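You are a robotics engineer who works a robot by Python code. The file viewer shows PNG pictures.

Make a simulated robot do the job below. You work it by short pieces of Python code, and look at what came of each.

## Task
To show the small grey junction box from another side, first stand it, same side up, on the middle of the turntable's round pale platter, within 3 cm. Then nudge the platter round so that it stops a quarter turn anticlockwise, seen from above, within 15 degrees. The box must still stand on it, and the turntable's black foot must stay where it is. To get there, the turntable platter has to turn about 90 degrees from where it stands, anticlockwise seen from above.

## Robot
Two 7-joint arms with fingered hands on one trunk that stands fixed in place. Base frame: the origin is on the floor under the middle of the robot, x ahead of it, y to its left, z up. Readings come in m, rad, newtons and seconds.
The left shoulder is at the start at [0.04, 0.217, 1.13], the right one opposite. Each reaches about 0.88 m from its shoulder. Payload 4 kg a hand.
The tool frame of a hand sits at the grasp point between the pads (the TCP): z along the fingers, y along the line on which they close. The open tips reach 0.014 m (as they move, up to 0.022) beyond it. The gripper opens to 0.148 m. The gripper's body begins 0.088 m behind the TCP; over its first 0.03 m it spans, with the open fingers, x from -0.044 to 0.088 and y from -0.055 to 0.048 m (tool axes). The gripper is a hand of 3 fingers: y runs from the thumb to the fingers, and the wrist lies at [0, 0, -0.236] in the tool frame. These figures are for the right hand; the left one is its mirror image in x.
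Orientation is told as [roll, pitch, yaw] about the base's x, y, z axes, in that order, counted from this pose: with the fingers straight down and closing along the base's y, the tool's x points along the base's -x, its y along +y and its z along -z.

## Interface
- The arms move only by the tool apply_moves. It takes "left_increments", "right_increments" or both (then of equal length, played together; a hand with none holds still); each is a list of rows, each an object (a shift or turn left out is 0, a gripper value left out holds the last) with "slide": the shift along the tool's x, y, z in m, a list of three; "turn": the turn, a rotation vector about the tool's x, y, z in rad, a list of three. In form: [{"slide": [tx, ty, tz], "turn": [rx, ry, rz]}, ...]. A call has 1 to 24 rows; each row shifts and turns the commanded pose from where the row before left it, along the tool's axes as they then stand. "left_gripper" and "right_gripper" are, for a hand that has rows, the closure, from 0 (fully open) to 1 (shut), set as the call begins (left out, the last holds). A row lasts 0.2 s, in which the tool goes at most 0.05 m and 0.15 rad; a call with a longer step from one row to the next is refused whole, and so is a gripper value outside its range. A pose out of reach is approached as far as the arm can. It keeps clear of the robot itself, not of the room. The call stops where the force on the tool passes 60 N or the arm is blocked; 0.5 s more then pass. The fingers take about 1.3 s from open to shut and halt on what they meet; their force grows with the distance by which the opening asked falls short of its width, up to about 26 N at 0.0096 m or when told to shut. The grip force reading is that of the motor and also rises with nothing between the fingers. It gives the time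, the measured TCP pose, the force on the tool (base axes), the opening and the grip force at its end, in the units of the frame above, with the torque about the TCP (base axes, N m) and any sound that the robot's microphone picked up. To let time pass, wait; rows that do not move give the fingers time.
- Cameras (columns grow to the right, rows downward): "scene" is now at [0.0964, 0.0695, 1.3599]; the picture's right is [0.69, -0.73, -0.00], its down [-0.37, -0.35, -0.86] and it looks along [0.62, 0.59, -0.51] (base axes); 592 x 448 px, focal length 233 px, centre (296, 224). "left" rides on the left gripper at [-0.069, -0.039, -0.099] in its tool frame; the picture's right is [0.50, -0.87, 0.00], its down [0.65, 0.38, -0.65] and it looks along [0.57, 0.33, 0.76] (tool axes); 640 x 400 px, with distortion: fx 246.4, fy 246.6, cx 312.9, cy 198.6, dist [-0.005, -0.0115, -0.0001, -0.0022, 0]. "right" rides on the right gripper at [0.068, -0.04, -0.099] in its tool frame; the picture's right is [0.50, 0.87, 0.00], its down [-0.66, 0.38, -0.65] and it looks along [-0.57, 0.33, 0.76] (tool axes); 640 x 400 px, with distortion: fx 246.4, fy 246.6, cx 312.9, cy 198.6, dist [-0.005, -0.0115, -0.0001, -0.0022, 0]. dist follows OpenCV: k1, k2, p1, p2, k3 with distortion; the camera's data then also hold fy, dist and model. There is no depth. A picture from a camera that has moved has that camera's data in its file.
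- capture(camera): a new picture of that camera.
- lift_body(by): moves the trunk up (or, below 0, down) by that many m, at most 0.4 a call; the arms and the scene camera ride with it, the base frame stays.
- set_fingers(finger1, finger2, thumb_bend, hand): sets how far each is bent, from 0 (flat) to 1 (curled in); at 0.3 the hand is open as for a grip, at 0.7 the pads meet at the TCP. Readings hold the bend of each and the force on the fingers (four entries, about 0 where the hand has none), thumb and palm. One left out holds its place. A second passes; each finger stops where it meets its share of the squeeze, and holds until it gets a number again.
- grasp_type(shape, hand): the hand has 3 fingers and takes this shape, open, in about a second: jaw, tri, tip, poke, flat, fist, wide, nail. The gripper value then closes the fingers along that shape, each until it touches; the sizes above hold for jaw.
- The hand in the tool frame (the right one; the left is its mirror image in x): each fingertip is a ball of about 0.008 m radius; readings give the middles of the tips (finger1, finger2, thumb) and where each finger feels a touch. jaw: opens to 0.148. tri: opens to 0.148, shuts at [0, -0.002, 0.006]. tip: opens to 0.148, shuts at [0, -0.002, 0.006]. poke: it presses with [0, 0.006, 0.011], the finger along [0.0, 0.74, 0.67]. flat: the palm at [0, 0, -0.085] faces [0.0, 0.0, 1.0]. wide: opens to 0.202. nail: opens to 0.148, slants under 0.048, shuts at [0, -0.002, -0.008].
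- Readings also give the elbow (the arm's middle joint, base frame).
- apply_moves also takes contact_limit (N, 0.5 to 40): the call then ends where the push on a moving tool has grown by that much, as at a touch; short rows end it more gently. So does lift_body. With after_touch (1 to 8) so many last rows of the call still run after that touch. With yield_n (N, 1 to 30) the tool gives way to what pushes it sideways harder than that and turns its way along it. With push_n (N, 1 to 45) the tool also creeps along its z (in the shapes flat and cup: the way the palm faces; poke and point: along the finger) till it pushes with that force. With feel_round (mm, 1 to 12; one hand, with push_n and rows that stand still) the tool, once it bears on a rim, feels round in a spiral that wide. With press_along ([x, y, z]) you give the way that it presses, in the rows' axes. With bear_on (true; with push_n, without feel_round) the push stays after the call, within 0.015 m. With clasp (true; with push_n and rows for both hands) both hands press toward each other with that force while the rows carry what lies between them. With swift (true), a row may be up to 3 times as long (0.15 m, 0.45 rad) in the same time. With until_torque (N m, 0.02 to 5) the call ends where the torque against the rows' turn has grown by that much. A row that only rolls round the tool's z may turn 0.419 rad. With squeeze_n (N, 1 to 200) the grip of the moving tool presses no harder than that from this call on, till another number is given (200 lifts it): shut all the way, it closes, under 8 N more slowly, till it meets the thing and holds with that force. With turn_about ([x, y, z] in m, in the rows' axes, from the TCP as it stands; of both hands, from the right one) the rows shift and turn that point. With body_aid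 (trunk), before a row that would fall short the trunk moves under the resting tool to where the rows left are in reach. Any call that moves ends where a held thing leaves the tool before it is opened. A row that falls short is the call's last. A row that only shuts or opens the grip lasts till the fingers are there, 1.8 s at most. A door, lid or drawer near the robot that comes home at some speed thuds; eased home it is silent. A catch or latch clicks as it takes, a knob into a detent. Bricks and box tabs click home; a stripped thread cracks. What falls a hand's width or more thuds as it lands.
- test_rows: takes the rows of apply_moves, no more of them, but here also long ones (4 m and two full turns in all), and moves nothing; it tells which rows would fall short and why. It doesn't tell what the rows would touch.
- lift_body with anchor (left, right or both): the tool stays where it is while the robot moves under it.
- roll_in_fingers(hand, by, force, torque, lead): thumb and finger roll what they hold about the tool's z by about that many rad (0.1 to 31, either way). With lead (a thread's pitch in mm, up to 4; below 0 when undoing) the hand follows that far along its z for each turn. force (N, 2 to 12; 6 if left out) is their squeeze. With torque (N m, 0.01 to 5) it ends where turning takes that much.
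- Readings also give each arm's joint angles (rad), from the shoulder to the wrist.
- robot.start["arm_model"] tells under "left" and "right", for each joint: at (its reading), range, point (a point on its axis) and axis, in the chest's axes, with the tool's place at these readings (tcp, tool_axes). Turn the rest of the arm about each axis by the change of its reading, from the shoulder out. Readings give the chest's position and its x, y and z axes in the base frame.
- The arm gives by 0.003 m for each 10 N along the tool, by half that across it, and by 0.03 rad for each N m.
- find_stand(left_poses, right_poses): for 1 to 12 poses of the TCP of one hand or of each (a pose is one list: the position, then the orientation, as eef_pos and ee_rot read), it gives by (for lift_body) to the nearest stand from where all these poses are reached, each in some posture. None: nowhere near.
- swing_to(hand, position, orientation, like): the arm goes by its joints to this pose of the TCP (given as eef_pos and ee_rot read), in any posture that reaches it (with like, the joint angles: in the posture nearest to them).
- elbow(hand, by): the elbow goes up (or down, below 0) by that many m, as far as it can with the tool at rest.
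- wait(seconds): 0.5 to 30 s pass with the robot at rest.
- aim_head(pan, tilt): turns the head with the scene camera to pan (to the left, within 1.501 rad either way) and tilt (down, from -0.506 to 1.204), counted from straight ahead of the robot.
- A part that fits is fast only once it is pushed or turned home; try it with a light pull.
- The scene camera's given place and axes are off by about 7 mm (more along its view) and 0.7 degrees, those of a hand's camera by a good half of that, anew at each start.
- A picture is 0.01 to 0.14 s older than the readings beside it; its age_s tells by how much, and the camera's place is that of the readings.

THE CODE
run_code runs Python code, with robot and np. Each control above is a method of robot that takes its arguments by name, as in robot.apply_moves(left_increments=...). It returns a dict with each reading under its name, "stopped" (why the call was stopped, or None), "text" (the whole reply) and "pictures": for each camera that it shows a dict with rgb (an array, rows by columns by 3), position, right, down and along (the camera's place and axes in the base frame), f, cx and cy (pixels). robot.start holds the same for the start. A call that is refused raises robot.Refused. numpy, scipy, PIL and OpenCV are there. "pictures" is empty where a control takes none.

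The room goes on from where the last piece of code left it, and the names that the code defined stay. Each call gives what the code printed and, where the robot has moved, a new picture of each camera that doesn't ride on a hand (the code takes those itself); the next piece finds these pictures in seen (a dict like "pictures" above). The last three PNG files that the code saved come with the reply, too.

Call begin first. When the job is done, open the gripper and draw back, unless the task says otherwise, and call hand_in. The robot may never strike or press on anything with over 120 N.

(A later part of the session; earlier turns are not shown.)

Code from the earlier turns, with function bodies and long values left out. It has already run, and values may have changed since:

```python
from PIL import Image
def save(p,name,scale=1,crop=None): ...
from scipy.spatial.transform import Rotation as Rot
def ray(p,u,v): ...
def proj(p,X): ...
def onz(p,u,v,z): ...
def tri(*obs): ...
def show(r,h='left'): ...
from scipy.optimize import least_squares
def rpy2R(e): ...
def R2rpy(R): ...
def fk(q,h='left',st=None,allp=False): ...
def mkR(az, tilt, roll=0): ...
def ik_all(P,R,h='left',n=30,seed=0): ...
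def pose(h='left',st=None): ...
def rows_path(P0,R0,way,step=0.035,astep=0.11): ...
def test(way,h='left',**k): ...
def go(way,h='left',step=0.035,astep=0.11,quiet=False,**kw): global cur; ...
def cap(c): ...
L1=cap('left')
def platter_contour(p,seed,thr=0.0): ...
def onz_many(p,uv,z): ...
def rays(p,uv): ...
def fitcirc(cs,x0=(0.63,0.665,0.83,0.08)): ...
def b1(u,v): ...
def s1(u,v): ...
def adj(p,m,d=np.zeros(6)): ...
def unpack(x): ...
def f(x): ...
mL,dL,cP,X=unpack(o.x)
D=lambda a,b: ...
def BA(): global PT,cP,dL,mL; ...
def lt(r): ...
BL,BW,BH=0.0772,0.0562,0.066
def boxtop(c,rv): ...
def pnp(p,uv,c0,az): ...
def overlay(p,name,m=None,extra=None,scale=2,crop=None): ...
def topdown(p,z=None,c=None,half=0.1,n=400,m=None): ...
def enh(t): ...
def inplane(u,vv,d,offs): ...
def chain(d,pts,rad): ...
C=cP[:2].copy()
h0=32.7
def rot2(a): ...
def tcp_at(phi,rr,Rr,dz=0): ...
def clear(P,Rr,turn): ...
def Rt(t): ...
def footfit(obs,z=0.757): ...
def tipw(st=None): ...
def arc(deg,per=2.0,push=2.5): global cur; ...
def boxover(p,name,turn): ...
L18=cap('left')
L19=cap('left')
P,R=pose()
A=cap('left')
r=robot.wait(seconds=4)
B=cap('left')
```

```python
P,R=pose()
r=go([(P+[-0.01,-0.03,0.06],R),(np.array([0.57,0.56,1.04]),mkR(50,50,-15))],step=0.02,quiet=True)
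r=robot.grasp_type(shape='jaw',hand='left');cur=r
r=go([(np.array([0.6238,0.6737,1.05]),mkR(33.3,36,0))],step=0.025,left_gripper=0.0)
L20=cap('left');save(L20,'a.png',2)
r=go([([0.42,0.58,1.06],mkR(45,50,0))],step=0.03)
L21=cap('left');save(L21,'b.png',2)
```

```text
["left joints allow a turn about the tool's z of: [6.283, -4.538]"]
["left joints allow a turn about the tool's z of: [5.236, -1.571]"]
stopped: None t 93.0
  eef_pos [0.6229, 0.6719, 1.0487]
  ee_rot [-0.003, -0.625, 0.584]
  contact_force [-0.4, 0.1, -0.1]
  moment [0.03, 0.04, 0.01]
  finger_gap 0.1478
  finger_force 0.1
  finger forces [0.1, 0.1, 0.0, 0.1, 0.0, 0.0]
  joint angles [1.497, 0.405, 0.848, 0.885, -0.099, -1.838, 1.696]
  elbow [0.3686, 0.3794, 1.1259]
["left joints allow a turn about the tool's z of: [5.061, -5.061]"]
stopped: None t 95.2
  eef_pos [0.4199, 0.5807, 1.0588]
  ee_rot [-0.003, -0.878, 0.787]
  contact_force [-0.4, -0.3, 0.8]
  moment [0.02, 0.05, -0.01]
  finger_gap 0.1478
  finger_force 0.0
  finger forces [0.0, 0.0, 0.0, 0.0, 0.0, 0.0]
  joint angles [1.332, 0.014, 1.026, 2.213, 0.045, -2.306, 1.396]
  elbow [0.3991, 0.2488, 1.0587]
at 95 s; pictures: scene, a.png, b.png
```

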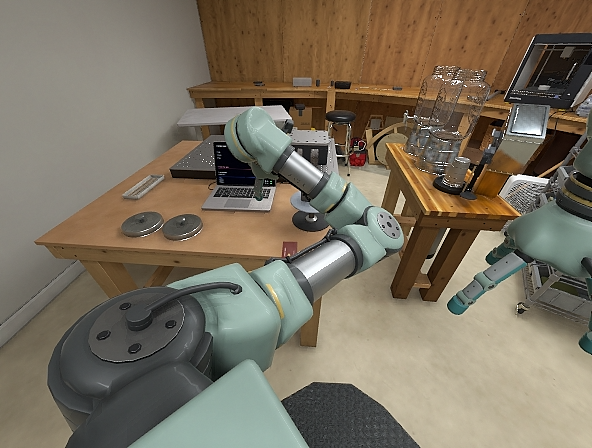

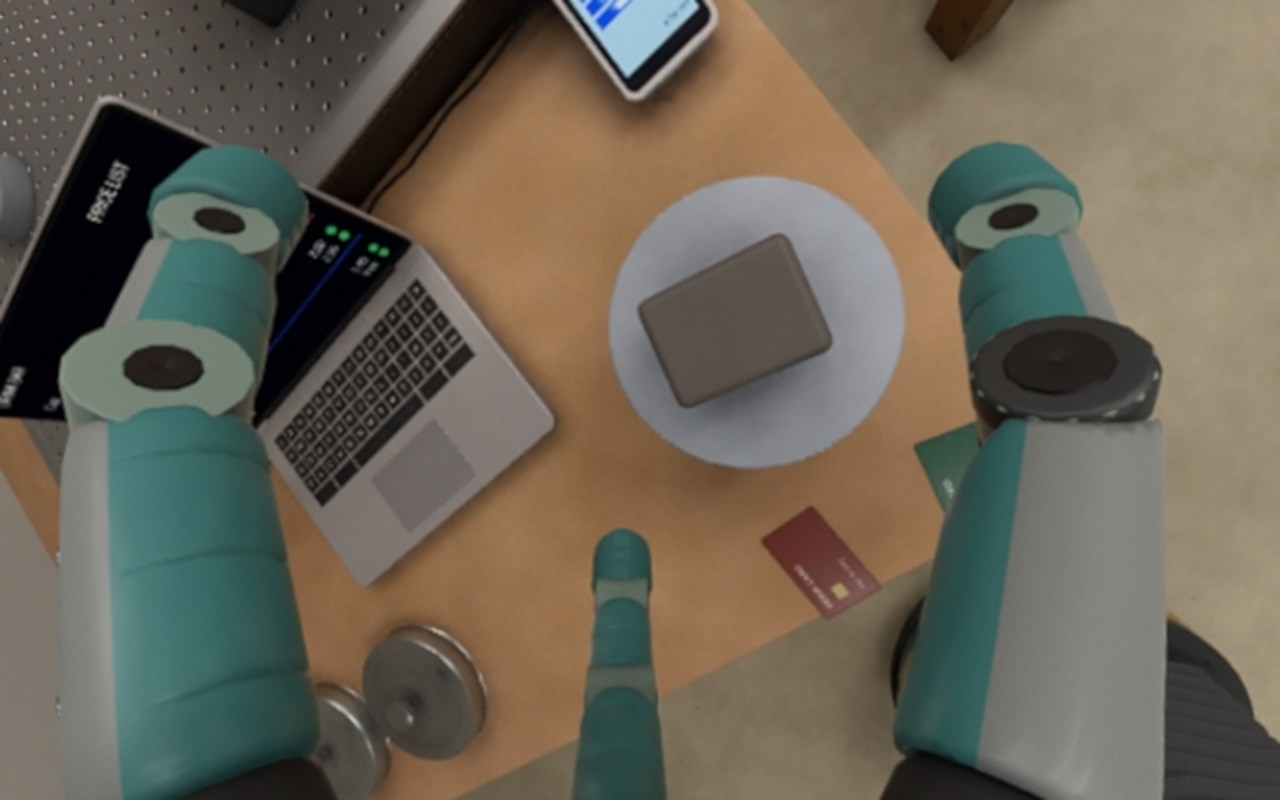

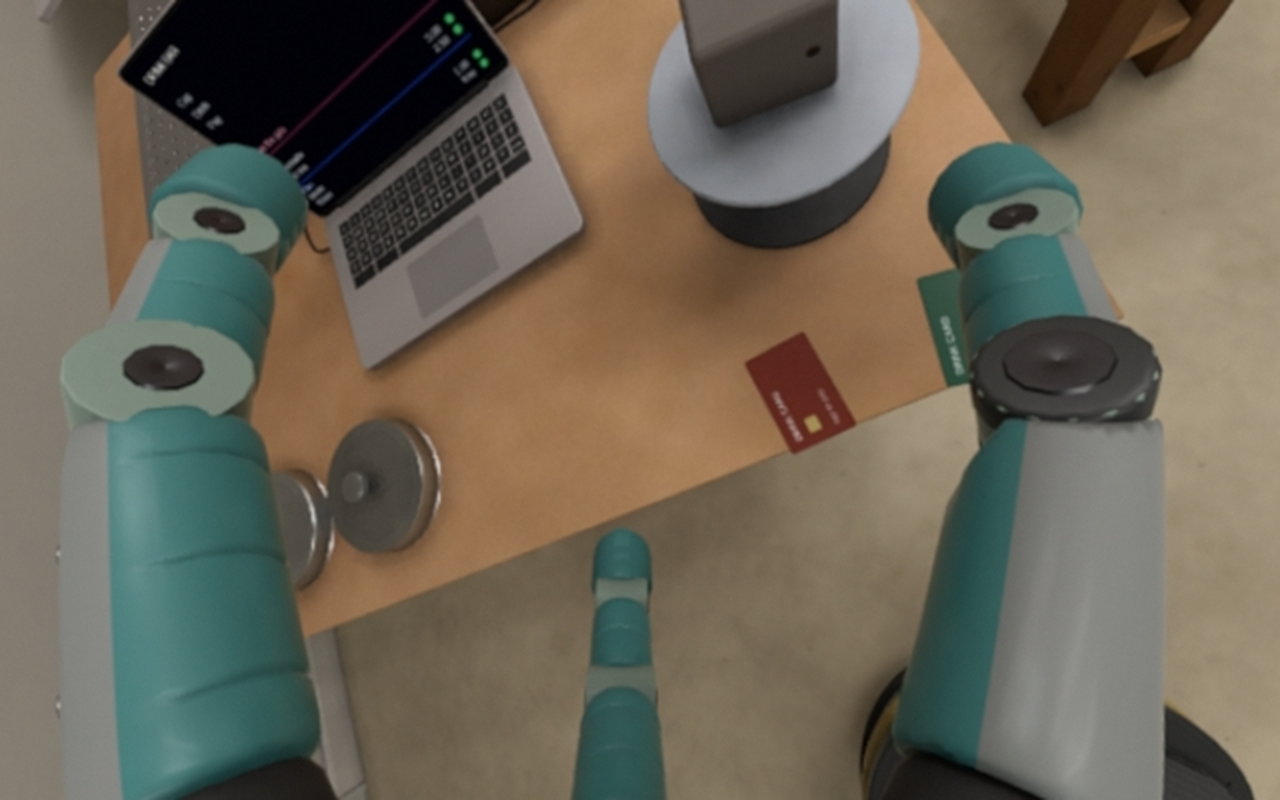

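```python
c,e,res=pnp(L20,[(685,410),(636,304),(784,231),(835,344)],[.64,.66,.92],123);print(c,e,res,'turn',e[2]-h0,'off',np.linalg.norm(c[:2]-C))
print('foot',footfit([(L21,[(697,204),(730,237),(775,248),(830,232),(875,189),(890,145)])]),footfit([(L1,[(697,200),(730,233),(775,243),(830,228),(875,185),(891,140)])]))
r=robot.wait(seconds=5);cur=r
L22=cap('left')
a=np.concatenate([np.asarray(p['rgb'])[0:240,290:500] for p in (L1,L21,L22)],1).astype(np.uint8)
Image.fromarray(a).resize((a.shape[1]*2,a.shape[0]*2),Image.LANCZOS).save('a.png')
print(r['left_finger_gap'],r['right_finger_gap'])
```

```text
[0.6417 0.6566 0.9221] [ -1.1508 -12.7823 124.07  ] 0.9301253845042083 turn 91.36996228668488 off 0.003219304028550876
foot (array([0.6392, 0.6576, 0.0806]), np.float64(0.0007291806702792725)) (array([0.6406, 0.6569, 0.0811]), np.float64(0.0005365930720885176))
0.1478 0.1479
at 100 s; pictures: scene, a.png
```

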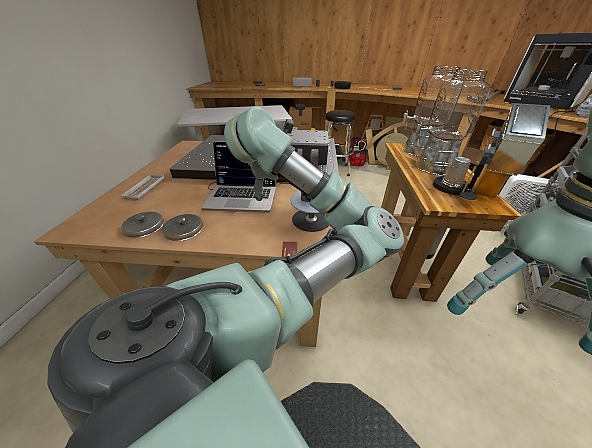

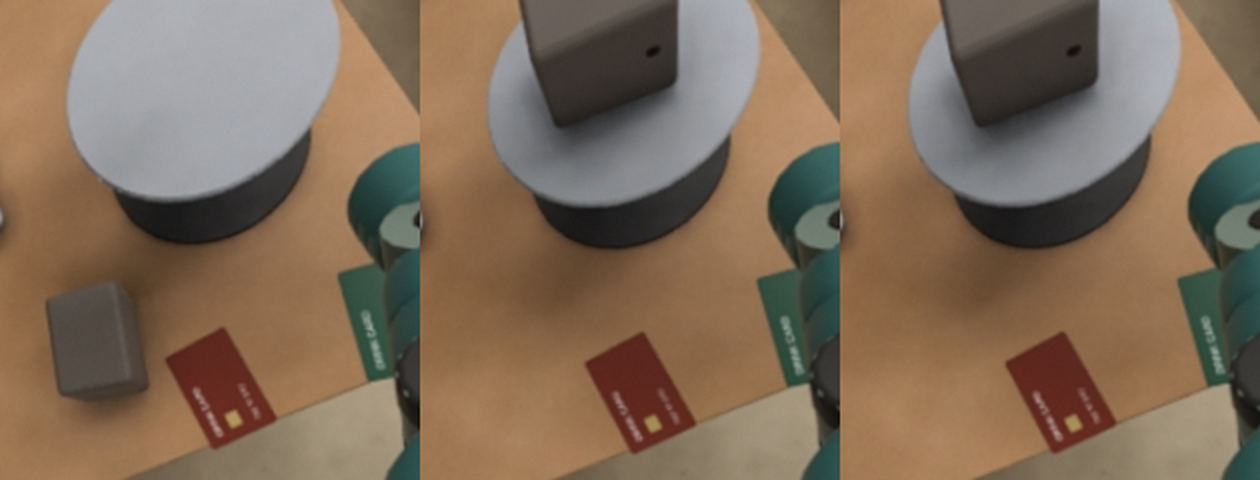

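```python
v20,v21=adj(L20,mL),adj(L21,mL)
def f(x):
    Rb=Rot.from_rotvec(x[3:]).as_matrix();top=boxtop(x[:3],x[3:]);bot=top-BH*Rb[:,2]
    return np.r_[(proj(v20,top)-(np.array([(685,410),(636,304),(784,231),(835,344)])/2-.5)).ravel(),
                 (proj(v21,np.array([bot[0],bot[3],top[0]]))-(np.array([(717,129),(838,82),(693,60)])/2-.5)).ravel()]
o=least_squares(f,[.64,.657,.92,0,0,np.radians(123)],x_scale=0.01)
print(o.x[:3],Rot.from_rotvec(o.x[3:]).as_euler('xyz',degrees=True),np.abs(o.fun).max(),np.linalg.norm(o.x[:2]-C))
```

```text
[0.6408 0.658  0.9224] [ -1.8759  -1.4881 123.5702] 1.5437605019408807 0.002786251215762836
at 100 s; pictures: none, as the robot has not moved
```

Request:
hand_in()

```text
Handed in.
```

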